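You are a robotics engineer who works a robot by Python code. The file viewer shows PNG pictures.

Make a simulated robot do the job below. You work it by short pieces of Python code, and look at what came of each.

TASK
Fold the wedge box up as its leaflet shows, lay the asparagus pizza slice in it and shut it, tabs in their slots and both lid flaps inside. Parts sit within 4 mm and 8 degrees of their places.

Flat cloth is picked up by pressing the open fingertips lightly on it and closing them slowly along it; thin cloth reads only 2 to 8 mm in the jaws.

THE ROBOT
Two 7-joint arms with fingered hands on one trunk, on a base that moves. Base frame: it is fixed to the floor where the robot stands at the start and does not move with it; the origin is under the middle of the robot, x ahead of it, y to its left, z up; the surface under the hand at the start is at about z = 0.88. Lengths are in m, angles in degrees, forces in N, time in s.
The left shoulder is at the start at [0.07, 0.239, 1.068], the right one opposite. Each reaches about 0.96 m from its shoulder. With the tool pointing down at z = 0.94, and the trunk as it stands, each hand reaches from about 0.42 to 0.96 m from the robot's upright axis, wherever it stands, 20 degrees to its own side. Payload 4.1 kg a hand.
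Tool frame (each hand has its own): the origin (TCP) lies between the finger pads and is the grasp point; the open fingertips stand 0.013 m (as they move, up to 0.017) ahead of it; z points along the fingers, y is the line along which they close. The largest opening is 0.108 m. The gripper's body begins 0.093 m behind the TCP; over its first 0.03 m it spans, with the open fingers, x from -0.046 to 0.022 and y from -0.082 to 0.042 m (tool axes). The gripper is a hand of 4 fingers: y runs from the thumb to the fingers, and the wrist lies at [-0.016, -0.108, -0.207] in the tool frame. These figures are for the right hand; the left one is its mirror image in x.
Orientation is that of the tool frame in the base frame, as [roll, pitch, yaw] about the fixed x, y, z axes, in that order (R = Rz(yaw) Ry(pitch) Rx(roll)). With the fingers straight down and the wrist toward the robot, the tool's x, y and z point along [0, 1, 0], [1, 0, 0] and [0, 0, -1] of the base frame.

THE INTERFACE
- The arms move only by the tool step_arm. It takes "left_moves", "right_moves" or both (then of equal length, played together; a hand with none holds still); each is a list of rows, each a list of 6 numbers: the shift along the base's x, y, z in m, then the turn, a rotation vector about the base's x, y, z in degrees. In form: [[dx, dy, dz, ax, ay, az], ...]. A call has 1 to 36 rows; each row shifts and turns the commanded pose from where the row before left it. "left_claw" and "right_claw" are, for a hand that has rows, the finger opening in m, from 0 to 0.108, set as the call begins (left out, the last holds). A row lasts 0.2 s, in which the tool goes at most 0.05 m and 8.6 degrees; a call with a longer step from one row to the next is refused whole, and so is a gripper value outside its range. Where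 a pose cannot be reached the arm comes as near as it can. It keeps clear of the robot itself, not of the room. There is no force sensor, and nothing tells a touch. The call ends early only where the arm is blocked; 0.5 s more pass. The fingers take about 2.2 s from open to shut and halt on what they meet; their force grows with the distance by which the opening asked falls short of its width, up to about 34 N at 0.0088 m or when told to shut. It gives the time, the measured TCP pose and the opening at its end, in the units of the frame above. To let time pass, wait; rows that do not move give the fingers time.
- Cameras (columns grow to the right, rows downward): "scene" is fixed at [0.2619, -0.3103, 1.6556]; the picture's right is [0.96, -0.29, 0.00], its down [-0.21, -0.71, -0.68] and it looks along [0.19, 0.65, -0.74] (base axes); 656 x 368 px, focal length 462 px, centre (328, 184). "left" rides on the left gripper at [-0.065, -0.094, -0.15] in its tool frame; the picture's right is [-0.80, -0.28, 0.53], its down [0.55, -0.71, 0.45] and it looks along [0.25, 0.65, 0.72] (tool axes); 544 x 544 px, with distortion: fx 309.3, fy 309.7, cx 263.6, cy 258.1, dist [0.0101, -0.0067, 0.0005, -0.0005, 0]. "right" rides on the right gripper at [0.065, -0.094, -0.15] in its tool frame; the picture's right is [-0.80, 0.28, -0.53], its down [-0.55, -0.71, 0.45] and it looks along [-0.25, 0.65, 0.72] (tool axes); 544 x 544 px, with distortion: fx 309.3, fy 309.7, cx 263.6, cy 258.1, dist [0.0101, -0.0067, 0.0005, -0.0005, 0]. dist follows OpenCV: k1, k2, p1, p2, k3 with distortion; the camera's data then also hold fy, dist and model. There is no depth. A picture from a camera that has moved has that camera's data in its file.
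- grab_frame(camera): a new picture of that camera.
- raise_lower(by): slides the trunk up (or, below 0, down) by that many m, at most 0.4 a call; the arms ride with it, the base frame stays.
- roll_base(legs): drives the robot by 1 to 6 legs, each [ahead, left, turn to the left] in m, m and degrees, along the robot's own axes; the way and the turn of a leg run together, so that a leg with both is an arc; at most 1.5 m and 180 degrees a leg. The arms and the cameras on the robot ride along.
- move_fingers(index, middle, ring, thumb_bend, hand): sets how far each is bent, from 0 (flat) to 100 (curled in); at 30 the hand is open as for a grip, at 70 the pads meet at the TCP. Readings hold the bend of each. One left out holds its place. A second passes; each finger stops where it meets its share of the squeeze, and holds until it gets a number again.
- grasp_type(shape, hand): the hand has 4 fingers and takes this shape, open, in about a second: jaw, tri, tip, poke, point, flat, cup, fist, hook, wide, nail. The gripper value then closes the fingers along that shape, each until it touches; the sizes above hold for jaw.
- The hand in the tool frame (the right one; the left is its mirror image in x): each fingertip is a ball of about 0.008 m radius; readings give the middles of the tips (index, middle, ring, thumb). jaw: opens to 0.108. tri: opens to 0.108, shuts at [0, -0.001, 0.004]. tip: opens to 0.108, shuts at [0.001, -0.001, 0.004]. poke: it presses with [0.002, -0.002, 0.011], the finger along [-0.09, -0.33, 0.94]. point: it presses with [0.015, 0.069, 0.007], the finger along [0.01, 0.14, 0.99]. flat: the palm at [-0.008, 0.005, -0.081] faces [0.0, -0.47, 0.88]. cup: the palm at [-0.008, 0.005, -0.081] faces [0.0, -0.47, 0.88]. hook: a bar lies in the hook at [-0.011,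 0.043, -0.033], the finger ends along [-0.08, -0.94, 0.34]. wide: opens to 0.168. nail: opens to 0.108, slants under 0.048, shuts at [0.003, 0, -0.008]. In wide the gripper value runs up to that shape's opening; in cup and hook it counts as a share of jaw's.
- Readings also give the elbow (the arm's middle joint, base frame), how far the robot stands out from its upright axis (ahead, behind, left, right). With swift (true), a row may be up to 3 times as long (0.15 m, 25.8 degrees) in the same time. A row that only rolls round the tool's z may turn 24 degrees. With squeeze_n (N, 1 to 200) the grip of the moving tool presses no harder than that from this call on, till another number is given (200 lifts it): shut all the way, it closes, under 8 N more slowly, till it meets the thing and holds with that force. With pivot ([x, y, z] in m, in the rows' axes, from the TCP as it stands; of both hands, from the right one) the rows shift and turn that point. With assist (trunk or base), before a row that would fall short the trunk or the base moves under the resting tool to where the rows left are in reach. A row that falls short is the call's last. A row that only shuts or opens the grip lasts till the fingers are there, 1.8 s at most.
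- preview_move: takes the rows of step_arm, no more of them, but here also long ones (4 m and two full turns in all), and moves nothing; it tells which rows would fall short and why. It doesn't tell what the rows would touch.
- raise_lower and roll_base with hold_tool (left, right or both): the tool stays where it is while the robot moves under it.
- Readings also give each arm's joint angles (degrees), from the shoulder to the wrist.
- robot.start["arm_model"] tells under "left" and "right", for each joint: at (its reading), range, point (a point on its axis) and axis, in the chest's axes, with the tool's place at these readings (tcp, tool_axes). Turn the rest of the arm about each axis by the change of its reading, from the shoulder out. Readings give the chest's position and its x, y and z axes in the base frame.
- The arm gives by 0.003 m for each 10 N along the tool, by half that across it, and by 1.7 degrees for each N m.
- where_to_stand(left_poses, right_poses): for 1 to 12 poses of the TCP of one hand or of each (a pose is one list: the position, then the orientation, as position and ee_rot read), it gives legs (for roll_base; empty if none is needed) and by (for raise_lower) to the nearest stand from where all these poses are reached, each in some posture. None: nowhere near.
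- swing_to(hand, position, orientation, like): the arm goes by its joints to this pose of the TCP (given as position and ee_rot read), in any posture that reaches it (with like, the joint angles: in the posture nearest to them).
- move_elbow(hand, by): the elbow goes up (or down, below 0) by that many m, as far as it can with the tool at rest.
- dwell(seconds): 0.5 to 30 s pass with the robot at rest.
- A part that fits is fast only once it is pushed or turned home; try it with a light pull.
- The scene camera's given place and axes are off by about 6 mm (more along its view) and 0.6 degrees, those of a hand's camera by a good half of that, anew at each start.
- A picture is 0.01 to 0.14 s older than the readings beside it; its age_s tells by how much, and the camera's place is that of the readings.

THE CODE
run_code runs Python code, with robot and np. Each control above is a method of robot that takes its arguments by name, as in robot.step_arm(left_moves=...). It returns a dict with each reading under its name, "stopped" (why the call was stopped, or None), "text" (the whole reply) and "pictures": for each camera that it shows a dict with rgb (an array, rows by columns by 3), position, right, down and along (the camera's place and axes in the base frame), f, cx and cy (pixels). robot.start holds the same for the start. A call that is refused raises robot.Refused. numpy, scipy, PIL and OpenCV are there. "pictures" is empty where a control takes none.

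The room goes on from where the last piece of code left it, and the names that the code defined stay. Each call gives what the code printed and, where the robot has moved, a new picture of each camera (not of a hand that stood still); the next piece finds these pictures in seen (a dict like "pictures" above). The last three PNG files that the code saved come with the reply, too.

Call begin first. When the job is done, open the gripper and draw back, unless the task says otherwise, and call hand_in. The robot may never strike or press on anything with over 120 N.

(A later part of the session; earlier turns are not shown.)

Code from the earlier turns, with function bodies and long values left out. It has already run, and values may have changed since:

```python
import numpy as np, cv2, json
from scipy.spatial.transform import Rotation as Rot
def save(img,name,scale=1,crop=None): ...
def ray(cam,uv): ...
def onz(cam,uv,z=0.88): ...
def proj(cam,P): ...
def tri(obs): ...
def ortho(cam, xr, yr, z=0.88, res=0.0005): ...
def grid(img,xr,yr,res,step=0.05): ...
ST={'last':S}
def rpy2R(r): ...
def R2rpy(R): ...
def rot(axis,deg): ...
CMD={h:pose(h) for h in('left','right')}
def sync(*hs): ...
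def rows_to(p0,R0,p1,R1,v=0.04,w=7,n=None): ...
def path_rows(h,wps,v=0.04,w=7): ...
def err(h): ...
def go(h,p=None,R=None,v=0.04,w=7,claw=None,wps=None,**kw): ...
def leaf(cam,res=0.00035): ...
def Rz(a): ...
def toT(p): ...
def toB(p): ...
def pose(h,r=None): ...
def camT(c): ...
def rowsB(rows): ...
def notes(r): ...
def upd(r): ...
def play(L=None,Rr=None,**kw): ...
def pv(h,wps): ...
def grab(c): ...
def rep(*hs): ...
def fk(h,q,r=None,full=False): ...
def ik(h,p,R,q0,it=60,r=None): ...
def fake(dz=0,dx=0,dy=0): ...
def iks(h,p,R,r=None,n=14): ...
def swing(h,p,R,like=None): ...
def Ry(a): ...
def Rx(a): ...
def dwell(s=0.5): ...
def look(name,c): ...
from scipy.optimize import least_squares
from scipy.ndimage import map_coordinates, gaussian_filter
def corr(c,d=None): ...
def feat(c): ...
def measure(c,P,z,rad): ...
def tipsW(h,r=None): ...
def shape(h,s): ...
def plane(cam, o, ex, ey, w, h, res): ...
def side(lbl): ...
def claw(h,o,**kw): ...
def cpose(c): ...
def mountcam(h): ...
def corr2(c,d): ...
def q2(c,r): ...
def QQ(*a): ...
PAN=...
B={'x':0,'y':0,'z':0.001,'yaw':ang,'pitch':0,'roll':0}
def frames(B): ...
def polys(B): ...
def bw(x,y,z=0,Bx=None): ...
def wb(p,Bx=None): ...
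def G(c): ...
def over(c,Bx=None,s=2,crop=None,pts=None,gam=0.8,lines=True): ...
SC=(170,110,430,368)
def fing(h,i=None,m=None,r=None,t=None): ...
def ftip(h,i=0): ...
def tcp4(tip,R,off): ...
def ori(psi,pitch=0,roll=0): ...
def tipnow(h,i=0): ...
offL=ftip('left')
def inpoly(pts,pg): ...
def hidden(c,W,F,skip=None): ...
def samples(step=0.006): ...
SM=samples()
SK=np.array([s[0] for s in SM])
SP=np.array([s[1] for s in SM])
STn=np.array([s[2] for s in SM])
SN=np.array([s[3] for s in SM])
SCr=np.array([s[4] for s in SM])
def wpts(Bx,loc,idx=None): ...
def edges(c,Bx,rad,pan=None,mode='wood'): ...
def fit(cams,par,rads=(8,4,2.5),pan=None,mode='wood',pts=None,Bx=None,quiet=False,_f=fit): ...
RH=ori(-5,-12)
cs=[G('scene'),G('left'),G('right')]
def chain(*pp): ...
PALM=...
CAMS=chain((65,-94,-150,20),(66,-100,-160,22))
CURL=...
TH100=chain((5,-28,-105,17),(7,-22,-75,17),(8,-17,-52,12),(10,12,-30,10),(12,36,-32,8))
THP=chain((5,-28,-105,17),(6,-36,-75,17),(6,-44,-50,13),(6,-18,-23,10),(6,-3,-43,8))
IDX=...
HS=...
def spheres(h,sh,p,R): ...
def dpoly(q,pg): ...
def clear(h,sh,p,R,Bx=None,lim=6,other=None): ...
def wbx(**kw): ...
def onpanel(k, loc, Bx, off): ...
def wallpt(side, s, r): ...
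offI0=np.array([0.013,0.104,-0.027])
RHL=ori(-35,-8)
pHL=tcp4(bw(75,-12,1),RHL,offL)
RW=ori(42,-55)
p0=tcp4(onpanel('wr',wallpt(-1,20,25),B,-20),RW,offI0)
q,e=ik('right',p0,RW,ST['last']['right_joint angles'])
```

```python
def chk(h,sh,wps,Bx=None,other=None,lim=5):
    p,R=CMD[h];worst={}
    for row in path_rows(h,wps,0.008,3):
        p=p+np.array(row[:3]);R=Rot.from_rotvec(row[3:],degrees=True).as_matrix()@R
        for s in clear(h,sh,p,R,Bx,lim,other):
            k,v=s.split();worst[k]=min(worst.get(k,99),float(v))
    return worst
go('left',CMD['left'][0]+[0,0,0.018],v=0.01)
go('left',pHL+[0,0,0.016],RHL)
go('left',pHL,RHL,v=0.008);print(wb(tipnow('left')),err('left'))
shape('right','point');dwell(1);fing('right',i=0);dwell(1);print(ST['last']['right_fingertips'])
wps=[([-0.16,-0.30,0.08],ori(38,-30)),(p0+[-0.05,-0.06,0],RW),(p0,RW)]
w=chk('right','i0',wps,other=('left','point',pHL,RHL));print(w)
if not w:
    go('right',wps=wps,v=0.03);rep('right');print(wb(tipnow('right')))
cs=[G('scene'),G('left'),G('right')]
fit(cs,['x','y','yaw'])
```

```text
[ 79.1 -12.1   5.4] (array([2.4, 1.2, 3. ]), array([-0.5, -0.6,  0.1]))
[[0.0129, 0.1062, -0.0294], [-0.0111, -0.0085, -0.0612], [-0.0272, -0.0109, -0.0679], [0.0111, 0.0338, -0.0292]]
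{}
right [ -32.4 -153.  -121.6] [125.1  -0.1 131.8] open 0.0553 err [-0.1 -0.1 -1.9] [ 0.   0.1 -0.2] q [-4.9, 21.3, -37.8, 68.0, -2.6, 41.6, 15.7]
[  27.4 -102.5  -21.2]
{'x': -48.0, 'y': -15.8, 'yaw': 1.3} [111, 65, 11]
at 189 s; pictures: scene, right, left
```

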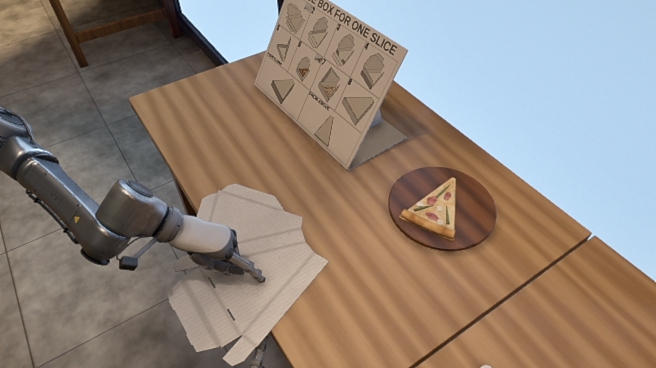

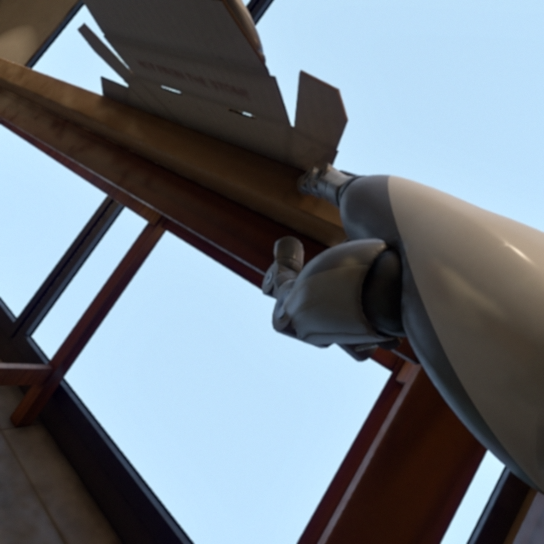

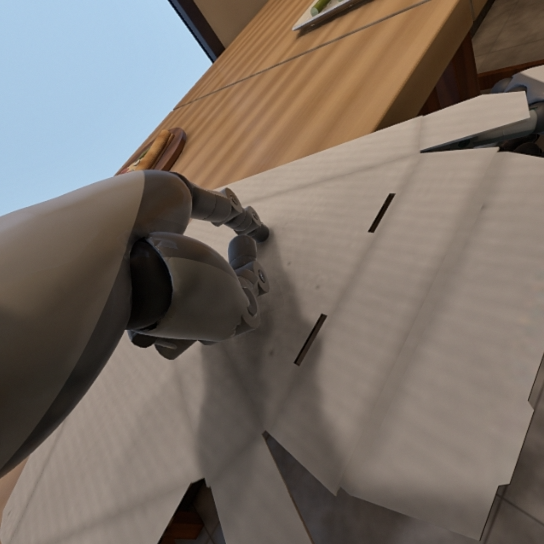

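```python
offI0=np.array([0.013,0.105,-0.028])
def arc(h,k,loc,ths,R,off,rho=-8.5,v=0.01,Bx=None,**kw):
    wps=[]
    for th in ths:
        b=dict(Bx or B);b[k]=th;Rr=R(th) if callable(R) else R;lc=loc(th) if callable(loc) else loc
        wps.append((tcp4(onpanel(k,lc,b,rho),Rr,off),Rr))
    return wps
go('right',wps=arc('right','wr',wallpt(-1,22,25),np.arange(0,61,6),RW,offI0),v=0.006);rep('right')
B['wr']=60
cs=[G('scene'),G('left'),G('right')]
fit(cs[:2],['x','y','yaw','wr'])
save(over(cs[0],s=3,crop=SC),'b.png');save(over(cs[1]),'a.png')
```

```text
right [ -37.5 -146.6  -85.2] [125.   -0.3 132. ] open 0.0517 err [-0.8  0.1 -1.6] [0.2 0.2 0. ] q [-7.8, 23.2, -36.9, 77.7, -4.3, 35.7, 17.5]
{'x': -48.9, 'y': -10.1, 'yaw': -0.0, 'wr': 42.4} [116, 74]
at 192 s; pictures: scene, right, b.png, a.png
```

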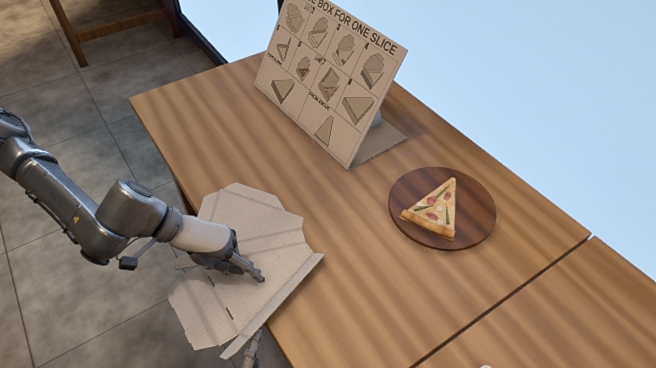

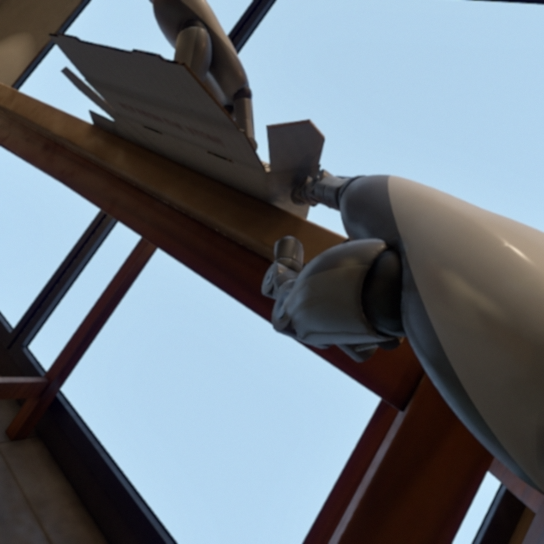

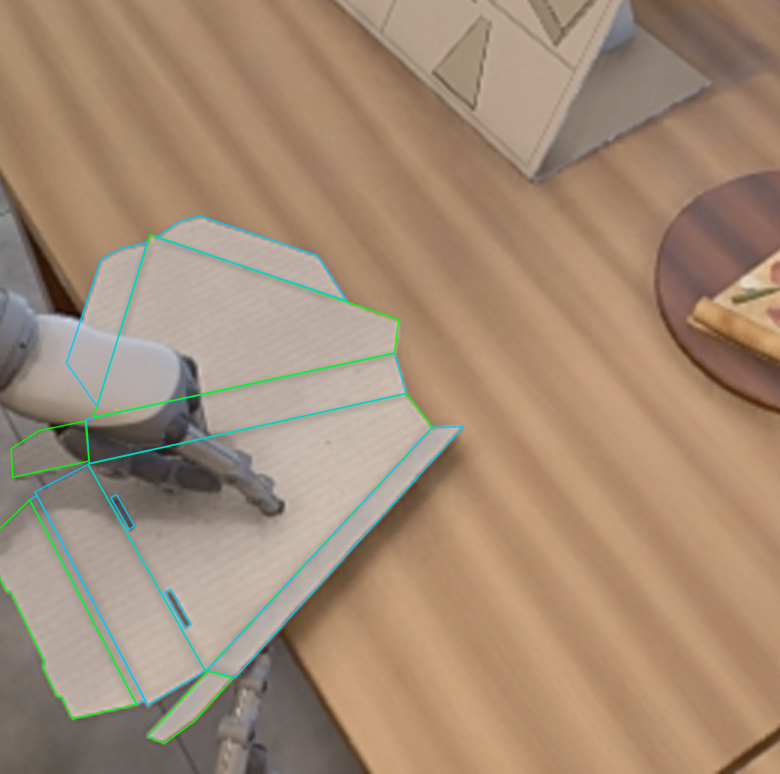

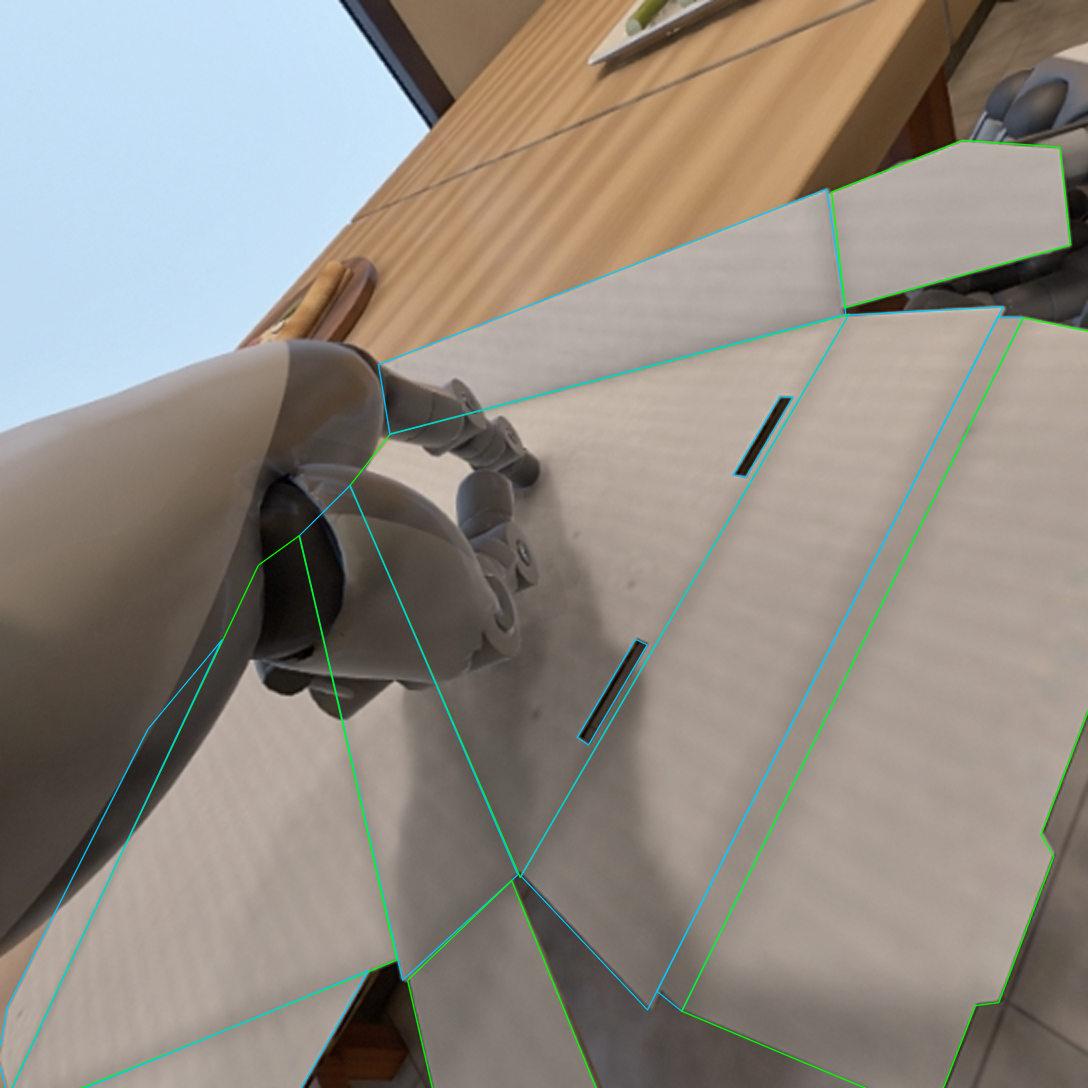

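```python
rep('left');print(wb(tipnow('left')),ST['last']['left_fingertips'][0],wb(tipnow('right')),ST['last']['right_fingertips'][0])
go('right',wps=arc('right','wr',wallpt(-1,22,25),np.arange(36,-9,-6),RW,offI0),v=0.006)
B['wr']=20
cs=[G('scene'),G('left'),G('right')]
fit(cs[:2],['x','y','yaw','wr'],rads=(14,8,4,2.5))
rep('left');print(wb(tipnow('left')),ST['last']['left_fingertips'][0])
save(over(cs[0],s=3,crop=SC),'b.png')
```

```text
left [-11.1  26.   -4.6] [170.5   0.3  55.3] open 0.104 err [3.7 1.  4.9] [-1.1 -1.1  0.3] q [23.6, 37.2, -68.6, 113.3, -0.8, -51.7, 53.1]
[ 83.4 -14.6   6.4] [-0.0158, 0.0672, 0.0002] [  32.  -101.2    9.8] [0.013, 0.1001, -0.0226]
{'x': -48.6, 'y': -4.3, 'yaw': -5.3, 'wr': 27.6} [114, 90]
left [-11.9  25.9  -4.9] [171.    0.3  54.9] open 0.104 err [2.9 0.9 4.6] [-0.8 -0.6 -0.1] q [23.9, 37.2, -68.9, 113.2, -0.3, -51.9, 52.8]
[ 83.5 -13.1   5.5] [-0.0158, 0.0672, 0.0002]
at 194 s; pictures: scene, right, b.png
```

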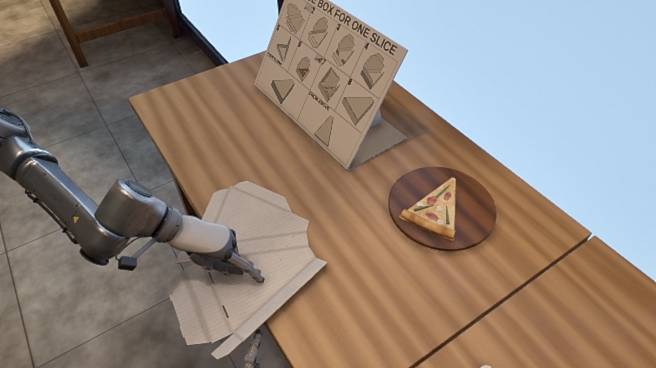

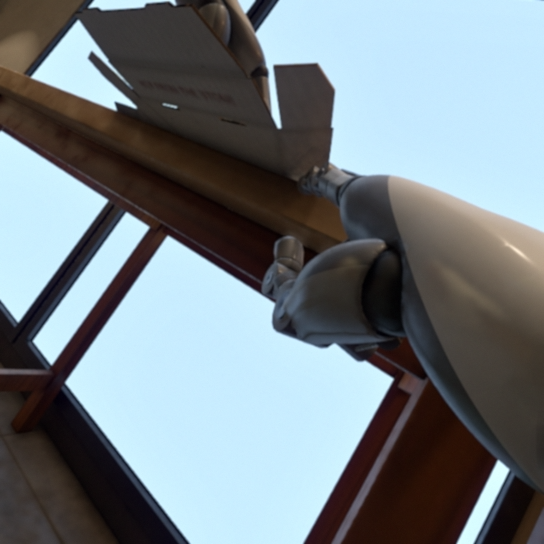

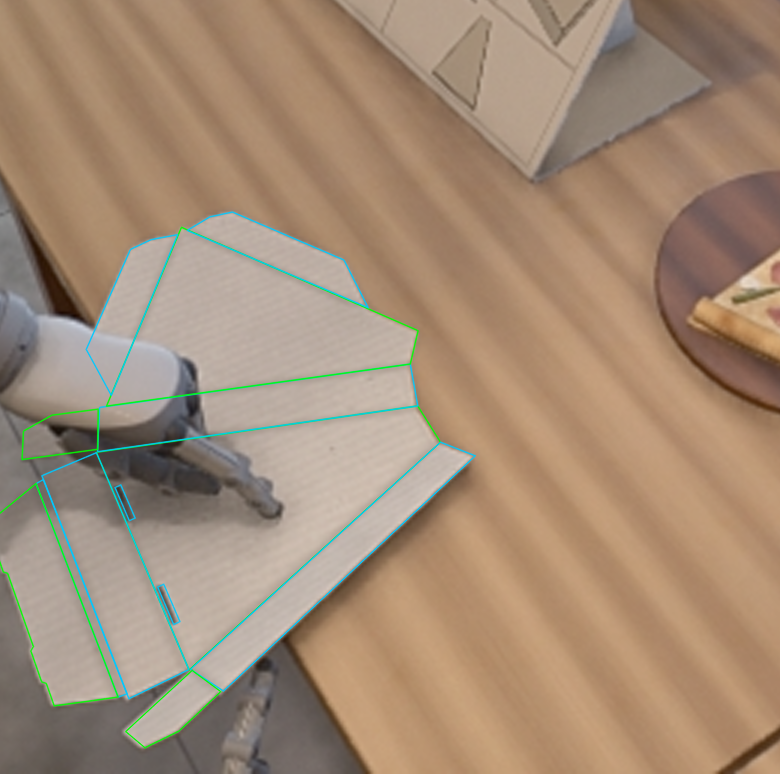

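```python
pHL=CMD['left'][0]+[0,0,-0.003];go('left',pHL);print(err('left'),wb(tipnow('left')))
oth=('left','point',pose('left')[0],RHL)
RW2=ori(85,8)
for th in(28,45,60,90,110,125):
    b=wbx(wr=th);tip=onpanel('wr',wallpt(-1,102,28),b,-8.5);p=tcp4(tip,RW2,offI0)
    print(th,wb(tip),clear('right','i0',p,RW2,b,other=oth))
pa=tcp4(bw(125,-108,10),RW2,offI0)
wps=[(CMD['right'][0]+[-0.05,-0.07,-0.005],None),([-0.14,-0.28,0.06],ori(55,-25)),(pa+[0,-0.02,0.05],RW2),(pa,RW2)]
print(chk('right','i0',wps,other=oth),pv('right',wps))
q,e=ik('right',pa,RW2,ST['last']['right_joint angles']);print(np.round(q),e)
```

```text
(array([2.8, 1.3, 5.1]), array([-1.2, -1.2, -0.3])) [ 84.3 -12.7   3.9]
28 [106.7 -79.6   6.8] ['idx-wr -4', 'idx-table -2']
45 [105.8 -76.8  15. ] ['idx-wr -1']
60 [104.3 -72.6  21.2] ['idx-wr 1']
90 [100.1 -60.3  29.3] ['idx-wr 1']
110 [ 96.8 -50.6  30.5] ['idx-wr 1']
125 [ 94.4 -43.5  29. ] ['idx-wr 1', 'idx-other.idx 19']
{'idx-table': 2.0} every row is in reach
[  68.   52. -110.   75.  -40.   31.   94.] 1.9691913431042068e-16
at 195 s; pictures: scene, left
```

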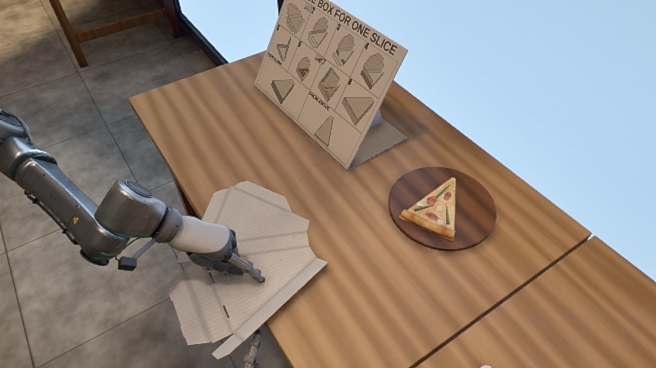

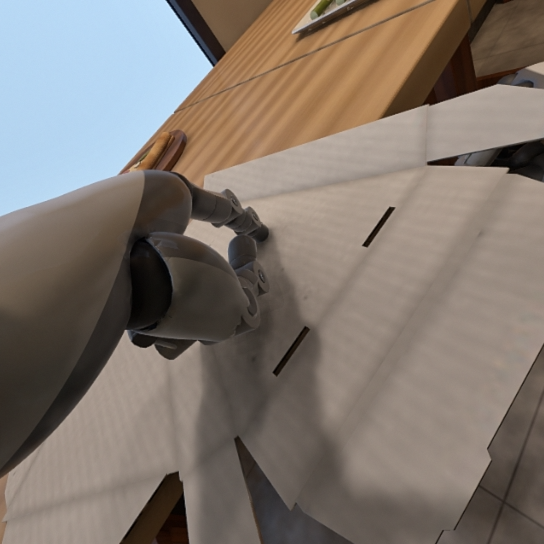

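```python
go('right',wps=wps,v=0.03);rep('right');print(wb(tipnow('right')),ftip('right'))
wps=[(tcp4(bw(110,-90,8),RW2,offI0),RW2)]+arc('right','wr',wallpt(-1,102,28),np.arange(33,86,6.5),RW2,offI0)
go('right',wps=wps,v=0.005);dwell(0.5);print(wb(tipnow('right')),ftip('right'),err('right'))
B['wr']=75
cs=[G('scene'),G('left'),G('right')]
fit(cs,['x','y','yaw','wr'],rads=(14,8,4,2.5))
save(over(cs[0],s=3,crop=SC),'b.png')
```

```text
right [  69.6 -232.8   -2.8] [-172.     0.2  174.9] open 0.0553 err [ 0.2 -0.7  0.3] [-0.  -0.2 -0.1] q [77.4, 49.8, -128.6, 81.8, -11.8, 21.4, 75.1]
[ 125.1 -110.3    9. ] [ 0.0133  0.1036 -0.0265]
[105.5 -71.4  17.8] [ 0.0083  0.0965 -0.0187] (array([-0.3,  0.8, -2.7]), array([ 0.1, -0.1, -0.1]))
{'x': -47.5, 'y': -6.4, 'yaw': -5.4, 'wr': 67.7} [146, 91, 57]
at 204 s; pictures: scene, right, b.png
```

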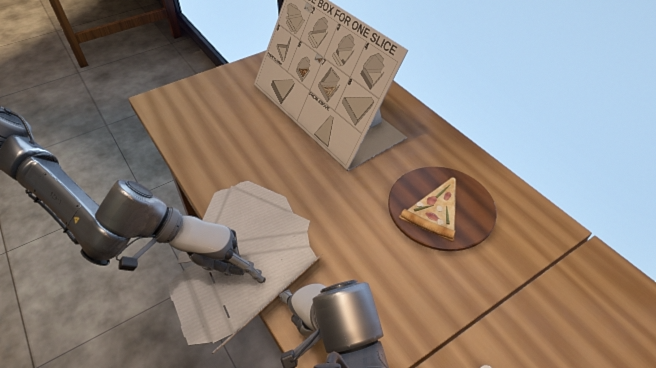

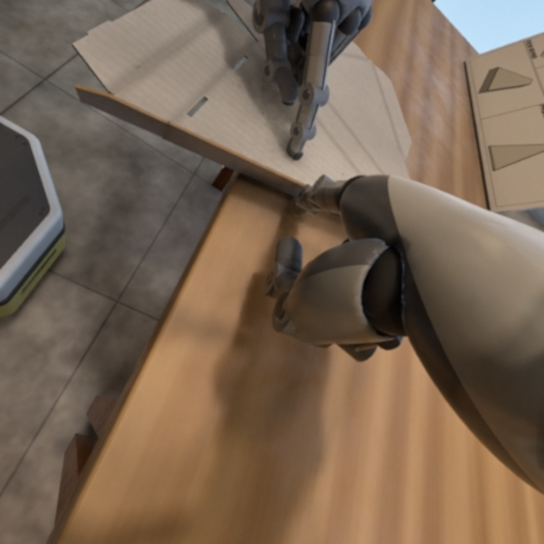

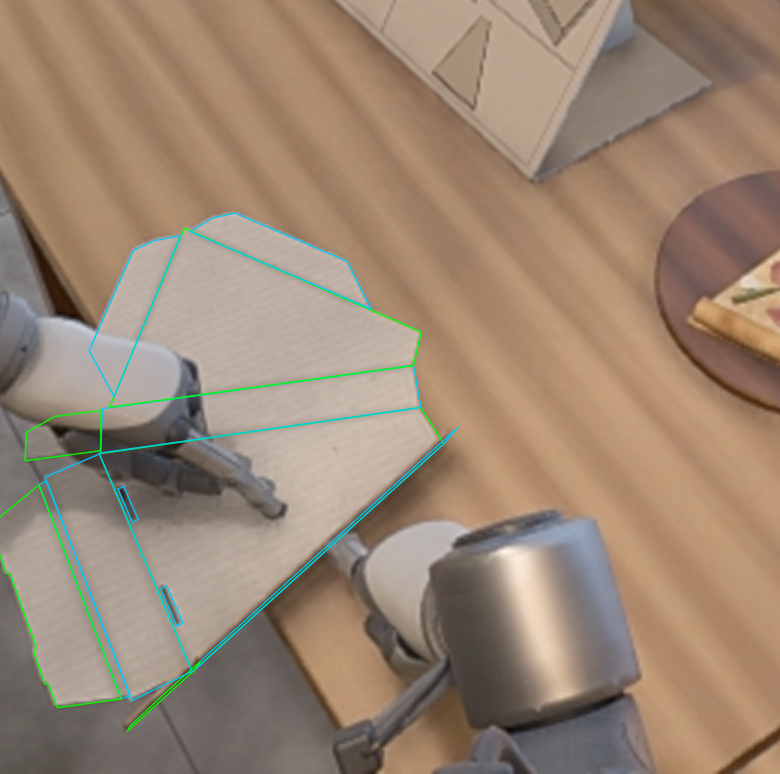

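```python
def wl_(side,s,o,z): # point by the wall: along s, outward o, height z (mm)
    x,y=wallpt(side,s,o);return bw(x,y,z)
def gotip(h,tips,R,off,v=0.006,**kw): return go(h,wps=[(tcp4(t,R,off),R) for t in tips],v=v,**kw)
RW2=ori(88,0)
gotip('right',[wl_(-1,102,42,22),wl_(-1,102,38,26)],RW2,offI0,v=0.01)
cs=[G('scene'),G('left'),G('right')];B['wr']=52
fit(cs,['x','y','yaw','wr'],rads=(14,8,4,2.5),mode='any')
gotip('right',[wl_(-1,102,28,26),wl_(-1,102,15,32),wl_(-1,102,0,34),wl_(-1,102,-6,34)],RW2,offI0,v=0.004);dwell(0.5)
print(wb(tipnow('right')),ftip('right'),err('right'))
B['wr']=100
cs=[G('scene'),G('left'),G('right')]
fit(cs,['x','y','yaw','wr'],rads=(14,8,4,2.5),mode='any')
save(over(cs[0],s=3,crop=SC),'b.png');save(over(cs[1]),'a.png')
```

```text
{'x': -47.6, 'y': -5.7, 'yaw': -5.8, 'wr': 61.6} [202, 134, 121]
[ 95.8 -46.8  33.7] [ 0.013   0.1053 -0.0282] (array([ 0.3, -0.3, -0.7]), array([0.1, 0.1, 0.1]))
{'x': -47.6, 'y': -5.4, 'yaw': -5.6, 'wr': 69.5} [222, 126, 143]
at 210 s; pictures: scene, right, left, b.png, a.png
```

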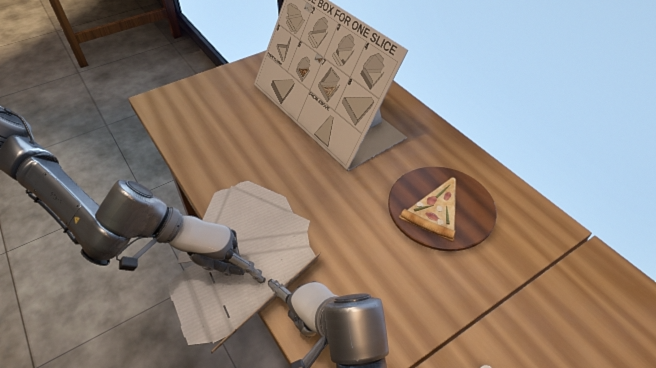

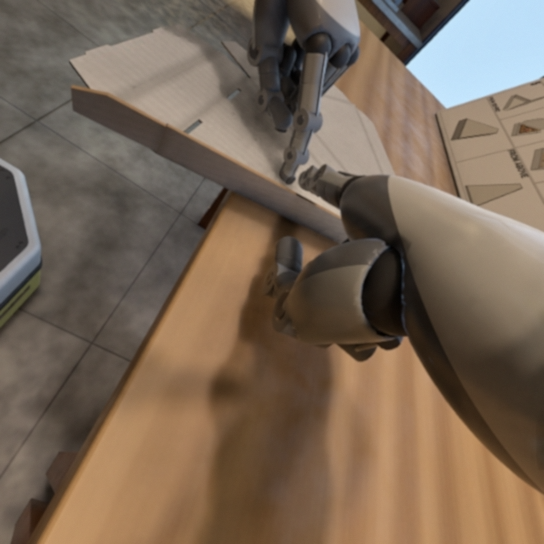

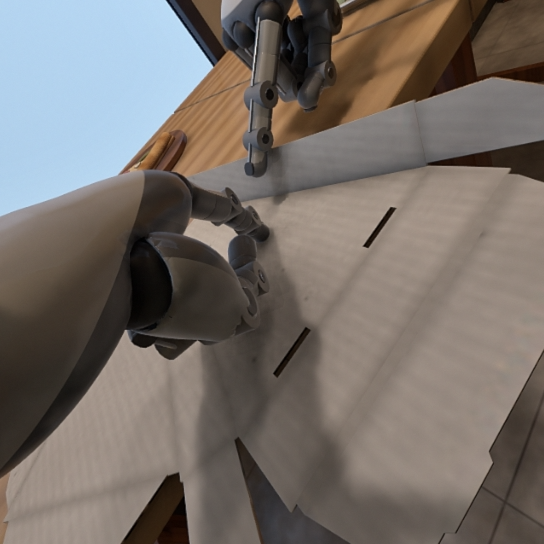

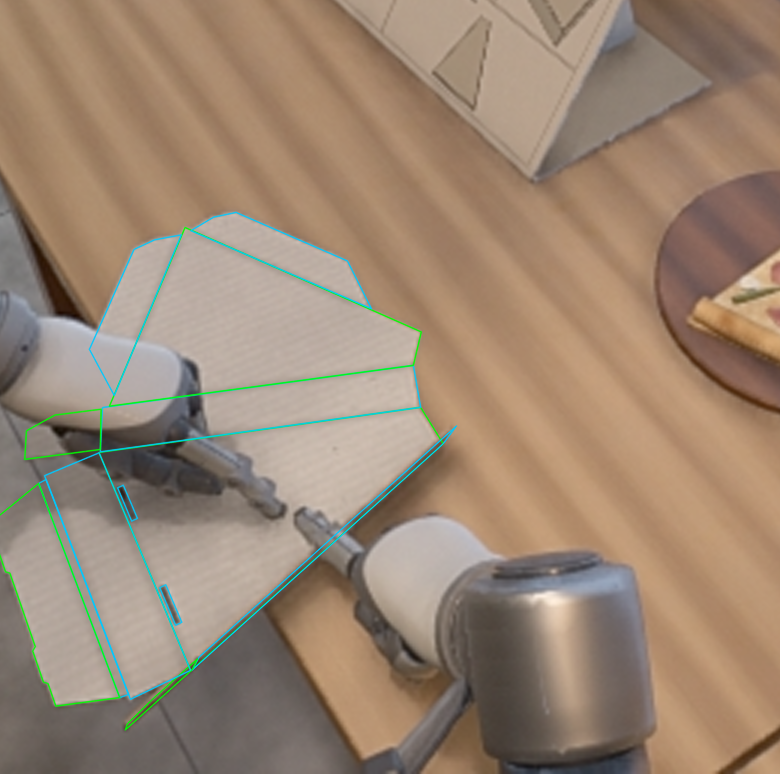

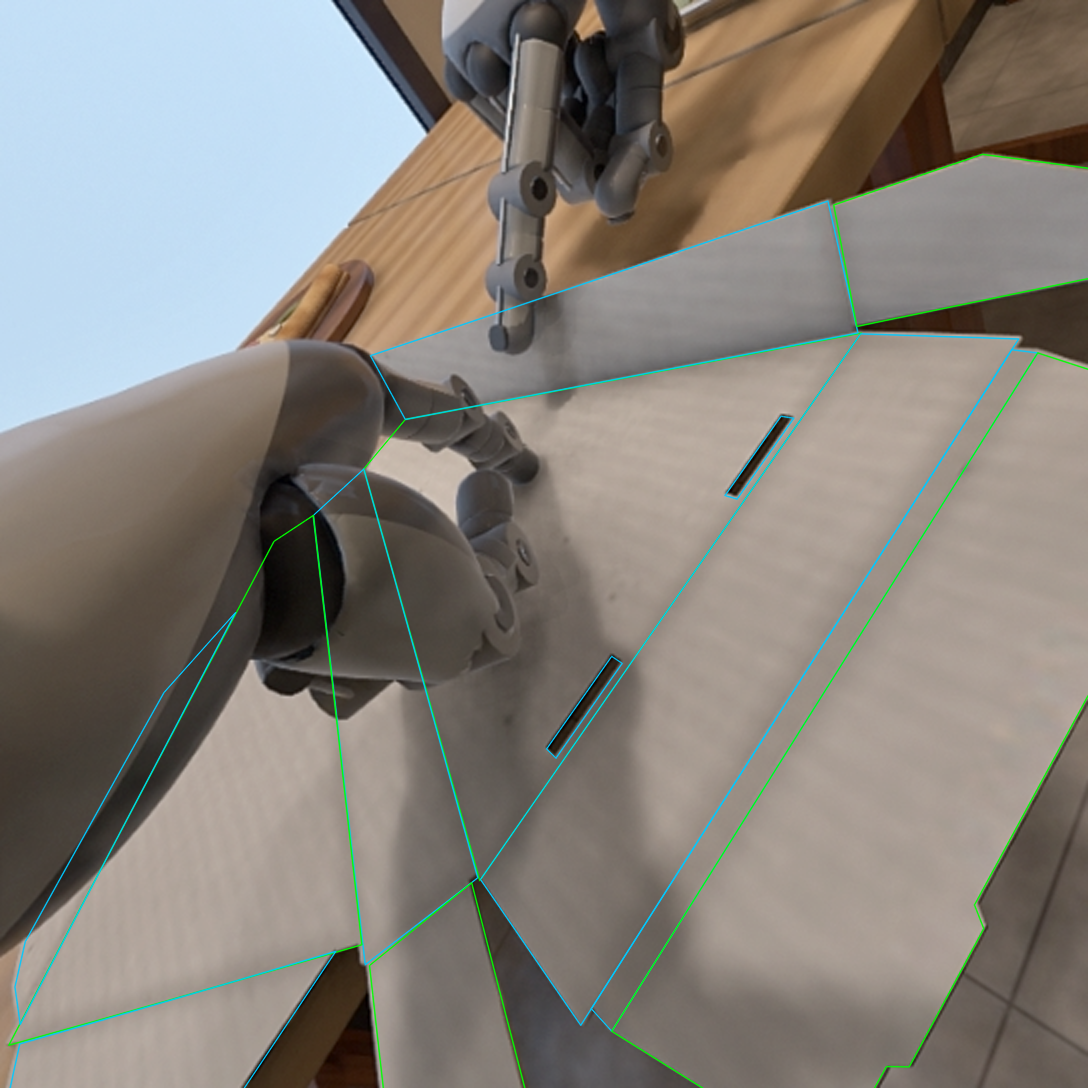

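```python
gotip('right',[wl_(-1,102,-6,50),wl_(-1,102,32,50),wl_(-1,102,32,25)],RW2,offI0,v=0.012)
for o,z in((14,26),(6,27),(0,27),(-4,27)):
    gotip('right',[wl_(-1,102,o,z)],RW2,offI0,v=0.004)
    t=wb(tipnow('right'));oo=(t[0]-0.9)*0.322-(t[1]+85.3)*0.947
    B['wr']=90+np.degrees(np.arctan2(-oo,t[2]-1)+np.arcsin(8/np.hypot(oo,t[2]-1)))
    cs=[G('scene'),G('left'),G('right')];print(o,t,ftip('right'),round(B['wr']))
    fit(cs,['x','y','yaw','wr'],rads=(8,4,2.5),mode='any')
    if B['wr']>101: break
save(over(cs[1]),'a.png')
```

```text
14 [101.1 -67.6  21.9] [ 0.0132  0.1038 -0.0258] 71
{'x': -48.0, 'y': -5.3, 'yaw': -5.6, 'wr': 75.4} [217, 96, 158]
6 [ 99.8 -65.4  19.2] [ 0.0123  0.0988 -0.0214] 75
{'x': -47.8, 'y': -5.6, 'yaw': -5.5, 'wr': 81.9} [209, 89, 141]
0 [ 99.  -57.1  22.6] [ 0.0139  0.1021 -0.0251] 98
{'x': -49.1, 'y': -4.6, 'yaw': -6.0, 'wr': 106.7} [192, 120, 126]
at 216 s; pictures: scene, right, left, a.png
```

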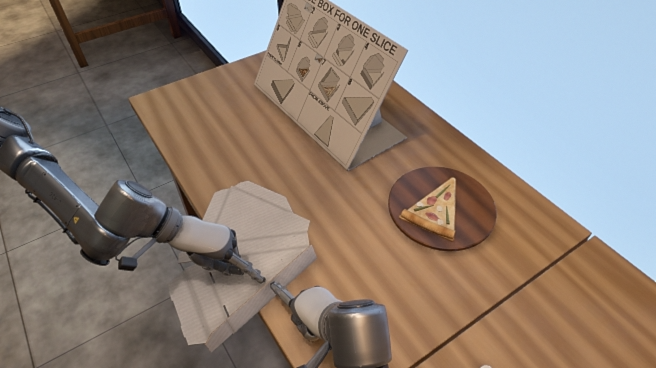

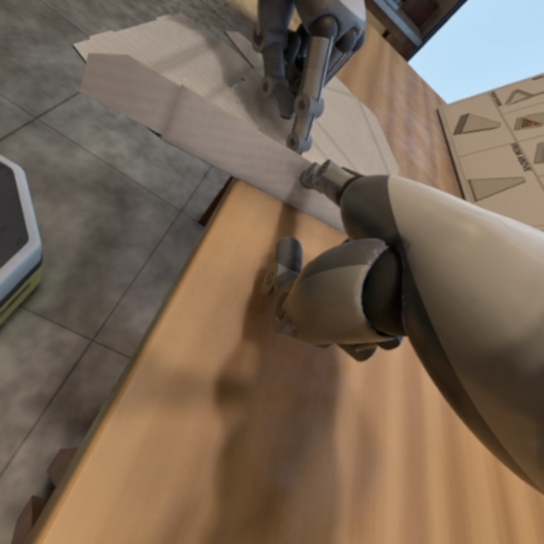

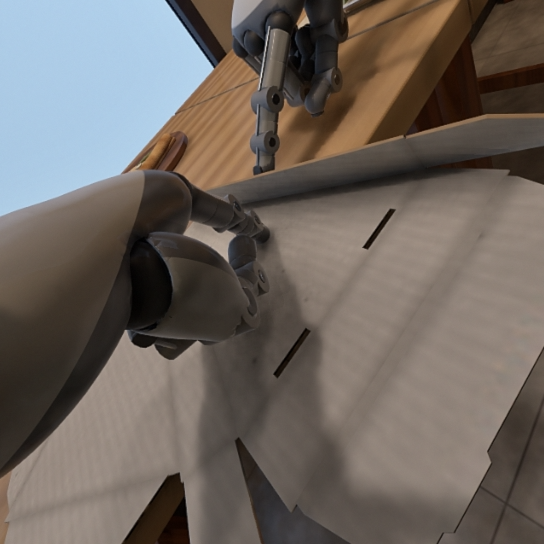

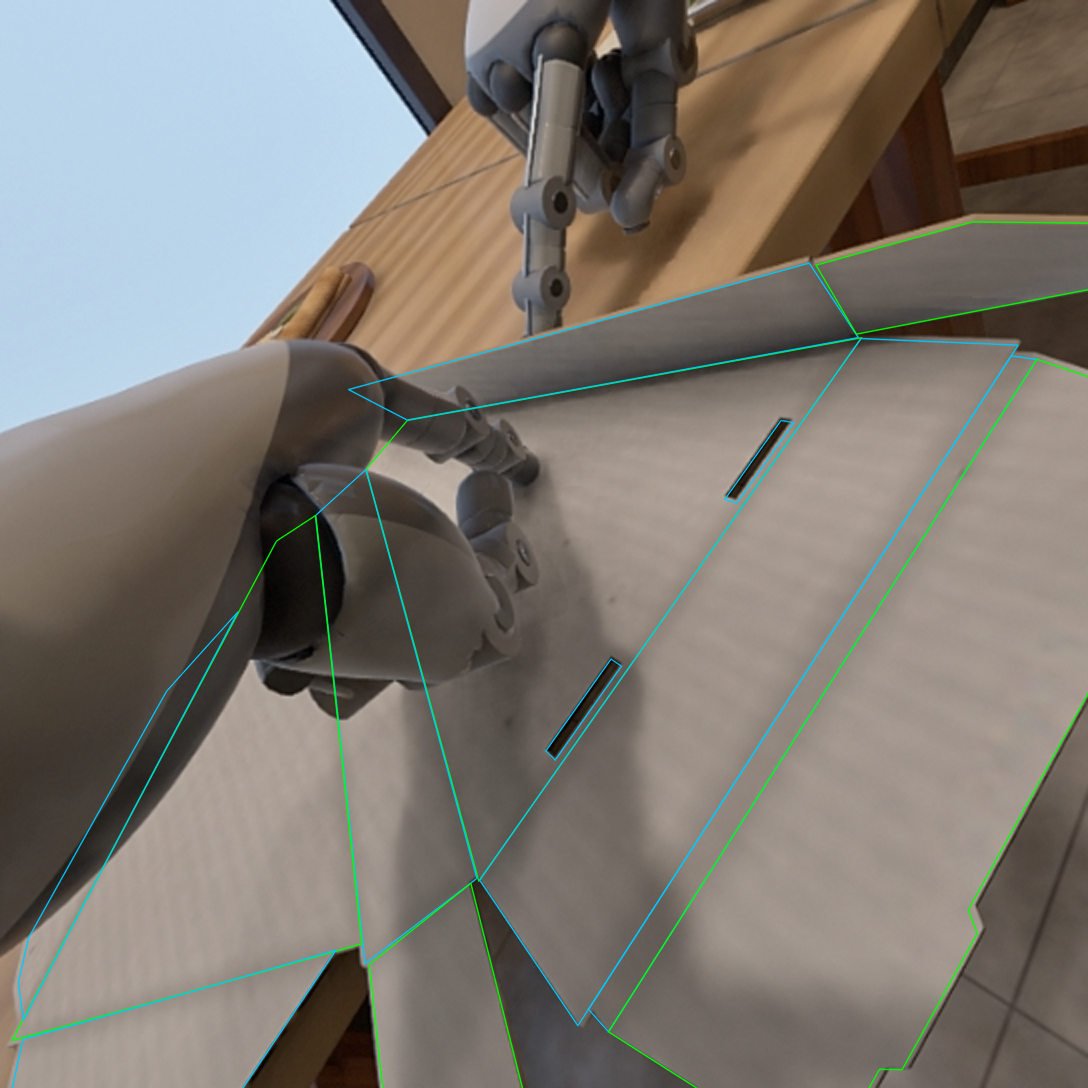

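```python
gotip('right',[wl_(-1,102,15,27),wl_(-1,102,35,35)],RW2,offI0,v=0.008)
B['wr']=95
for k in range(2):
    dwell(0.5 if k==0 else 5)
    cs=[G('scene'),G('left'),G('right')]
    fit(cs,['x','y','yaw','wr'],rads=(8,4,2.5),mode='any')
save(over(cs[2]),'a.png')
```

```text
{'x': -49.9, 'y': -3.9, 'yaw': -6.2, 'wr': 66.9} [166, 126, 138]
{'x': -47.9, 'y': -4.6, 'yaw': -5.6, 'wr': 52.5} [190, 116, 143]
at 223 s; pictures: scene, right, left, a.png
```

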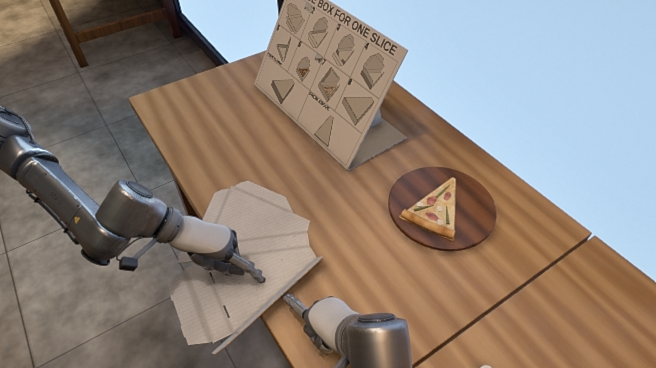

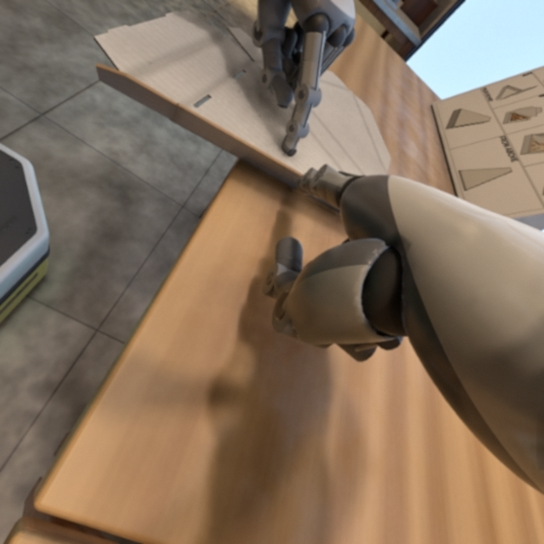

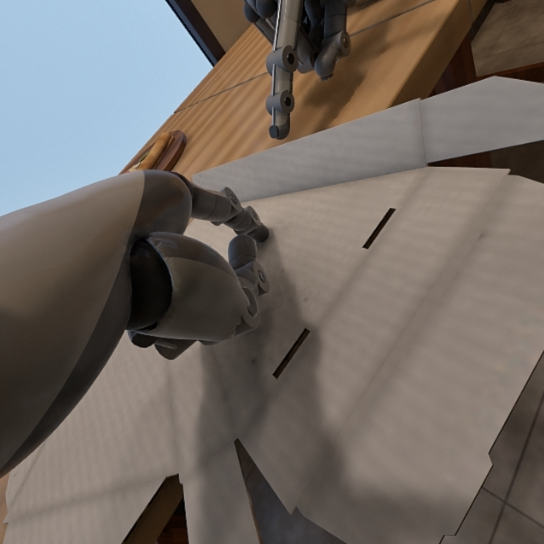

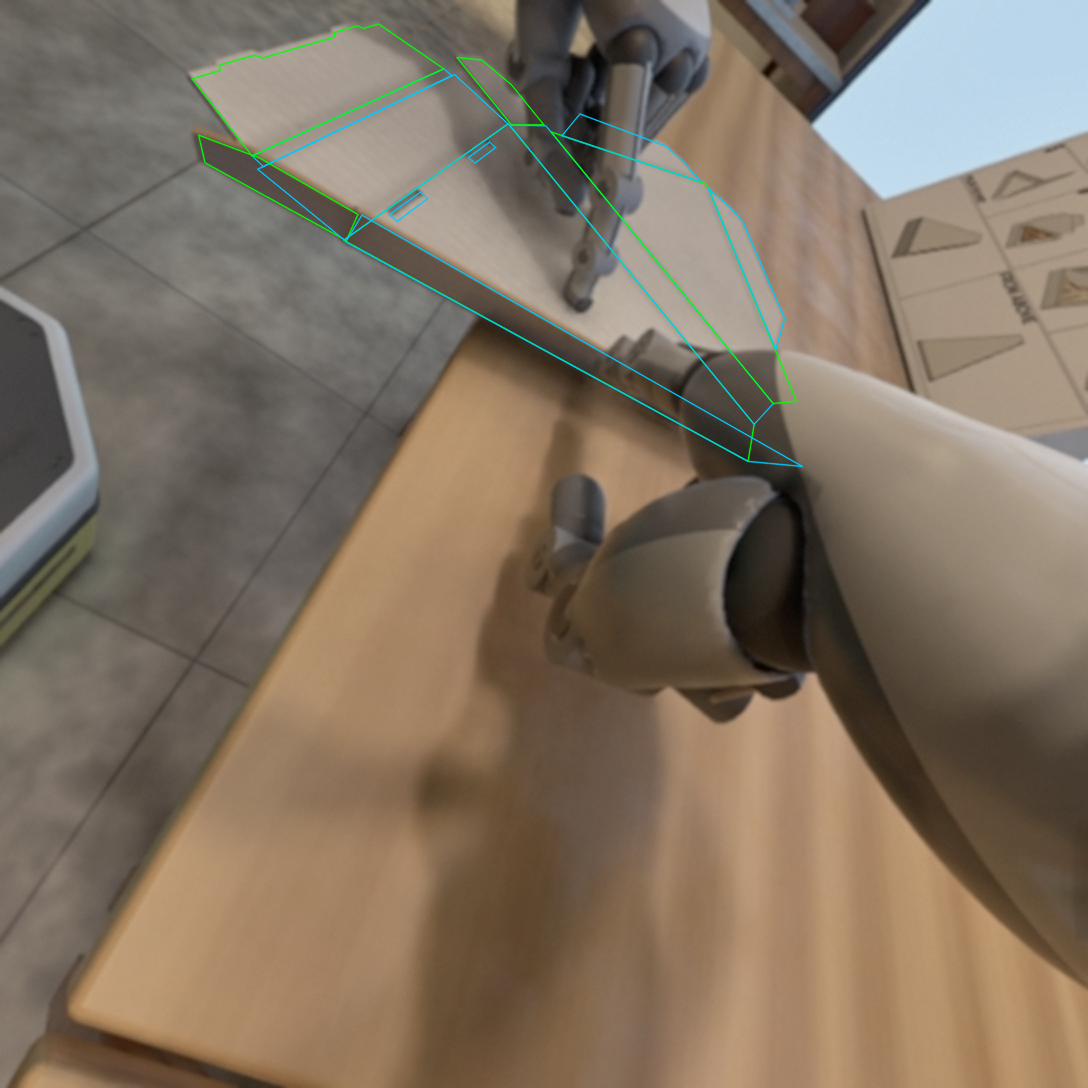

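```python
def now(): return ST['last']['time_s']
for d in (3,5,10,20):
    dwell(d)
    cs=[G('scene'),G('left'),G('right')];print(now(),end=' ')
    fit(cs,['x','y','yaw','wr'],rads=(8,4,2.5),mode='any')
```

```text
226.3 {'x': -47.8, 'y': -5.8, 'yaw': -5.6, 'wr': 54.4} [202, 129, 150]
231.3 {'x': -48.3, 'y': -4.6, 'yaw': -5.6, 'wr': 52.4} [189, 132, 148]
241.3 {'x': -48.3, 'y': -4.7, 'yaw': -5.6, 'wr': 52.5} [191, 140, 151]
261.3 {'x': -48.3, 'y': -4.7, 'yaw': -5.6, 'wr': 52.5} [190, 137, 151]
at 261 s; pictures: scene, left
```

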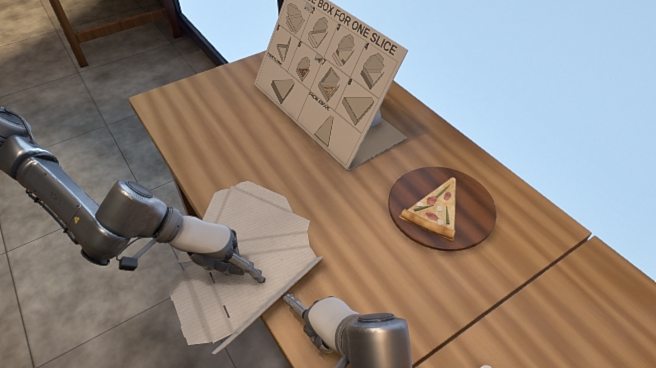

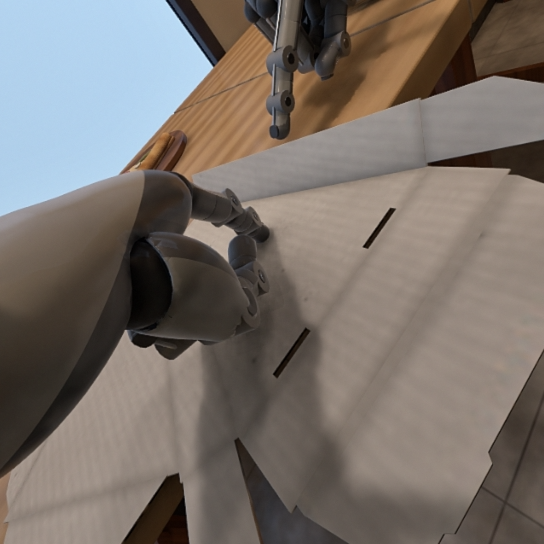

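```python
def hold(h,x,y,R,z=-1,lift=True):
    off=offL*([1,1,1] if h=='left' else [-1,1,1])
    if lift:
        t=CMD[h][0]+CMD[h][1]@off
        if t[2]<0.02: go(h,CMD[h][0]+[0,0,0.02-t[2]],v=0.008)
    go(h,tcp4(bw(x,y,20),R,off),R,v=0.02)
    go(h,tcp4(bw(x,y,z),R,off),R,v=0.007);print('hold',wb(tipnow(h)),err(h))
hold('left',76,4,RHL)
def see(par,rads=(8,4,2.5),mode='any',cams=('scene','left','right'),**kw):
    global cs
    cs=[G(c) for c in cams];print(now(),end=' ');fit(cs,par,rads=rads,mode=mode,**kw);return cs
see(['x','y','yaw','wr'])
oth=('left','point',pose('left')[0],RHL)
for th in(120,150,175):
    b=wbx(wr=th);tip=onpanel('wr',wallpt(-1,100,25),b,-7);print(th,wb(tip),clear('right','i0',tcp4(tip,RW2,offI0),RW2,b,other=oth))
gotip('right',[wl_(-1,100,38,22),wl_(-1,100,25,22),wl_(-1,100,14,26),wl_(-1,100,0,27),wl_(-1,100,-8,27),wl_(-1,100,-16,23)],RW2,offI0,v=0.004)
print(wb(tipnow('right')),ftip('right'));B['wr']=140
see(['x','y','yaw','wr'],rads=(14,8,4,2.5));save(over(cs[2]),'a.png')
```

```text
hold [78.4  4.4  5. ] (array([1.3, 0.7, 4.2]), array([-0.7, -0.8,  0. ]))
264.0 {'x': -54.2, 'y': 0.2, 'yaw': -5.7, 'wr': 53.3} [201, 138, 146]
120 [ 93.4 -46.7  26.4] ['idx-wr -1']
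150 [ 89.5 -35.5  19.7] ['idx-wr -2']
175 [ 87.5 -29.6  10.2] ['idx-base -0', 'idx-wr -2', 'idx-table 2', 'idx-other.idx 16', 'th-table 2']
[ 92.9 -41.1  21.1] [ 0.0119  0.1019 -0.0229]
268.7 {'x': -54.6, 'y': 0.5, 'yaw': -5.9, 'wr': 139.6} [173, 154, 126]
at 269 s; pictures: scene, right, left, a.png
```

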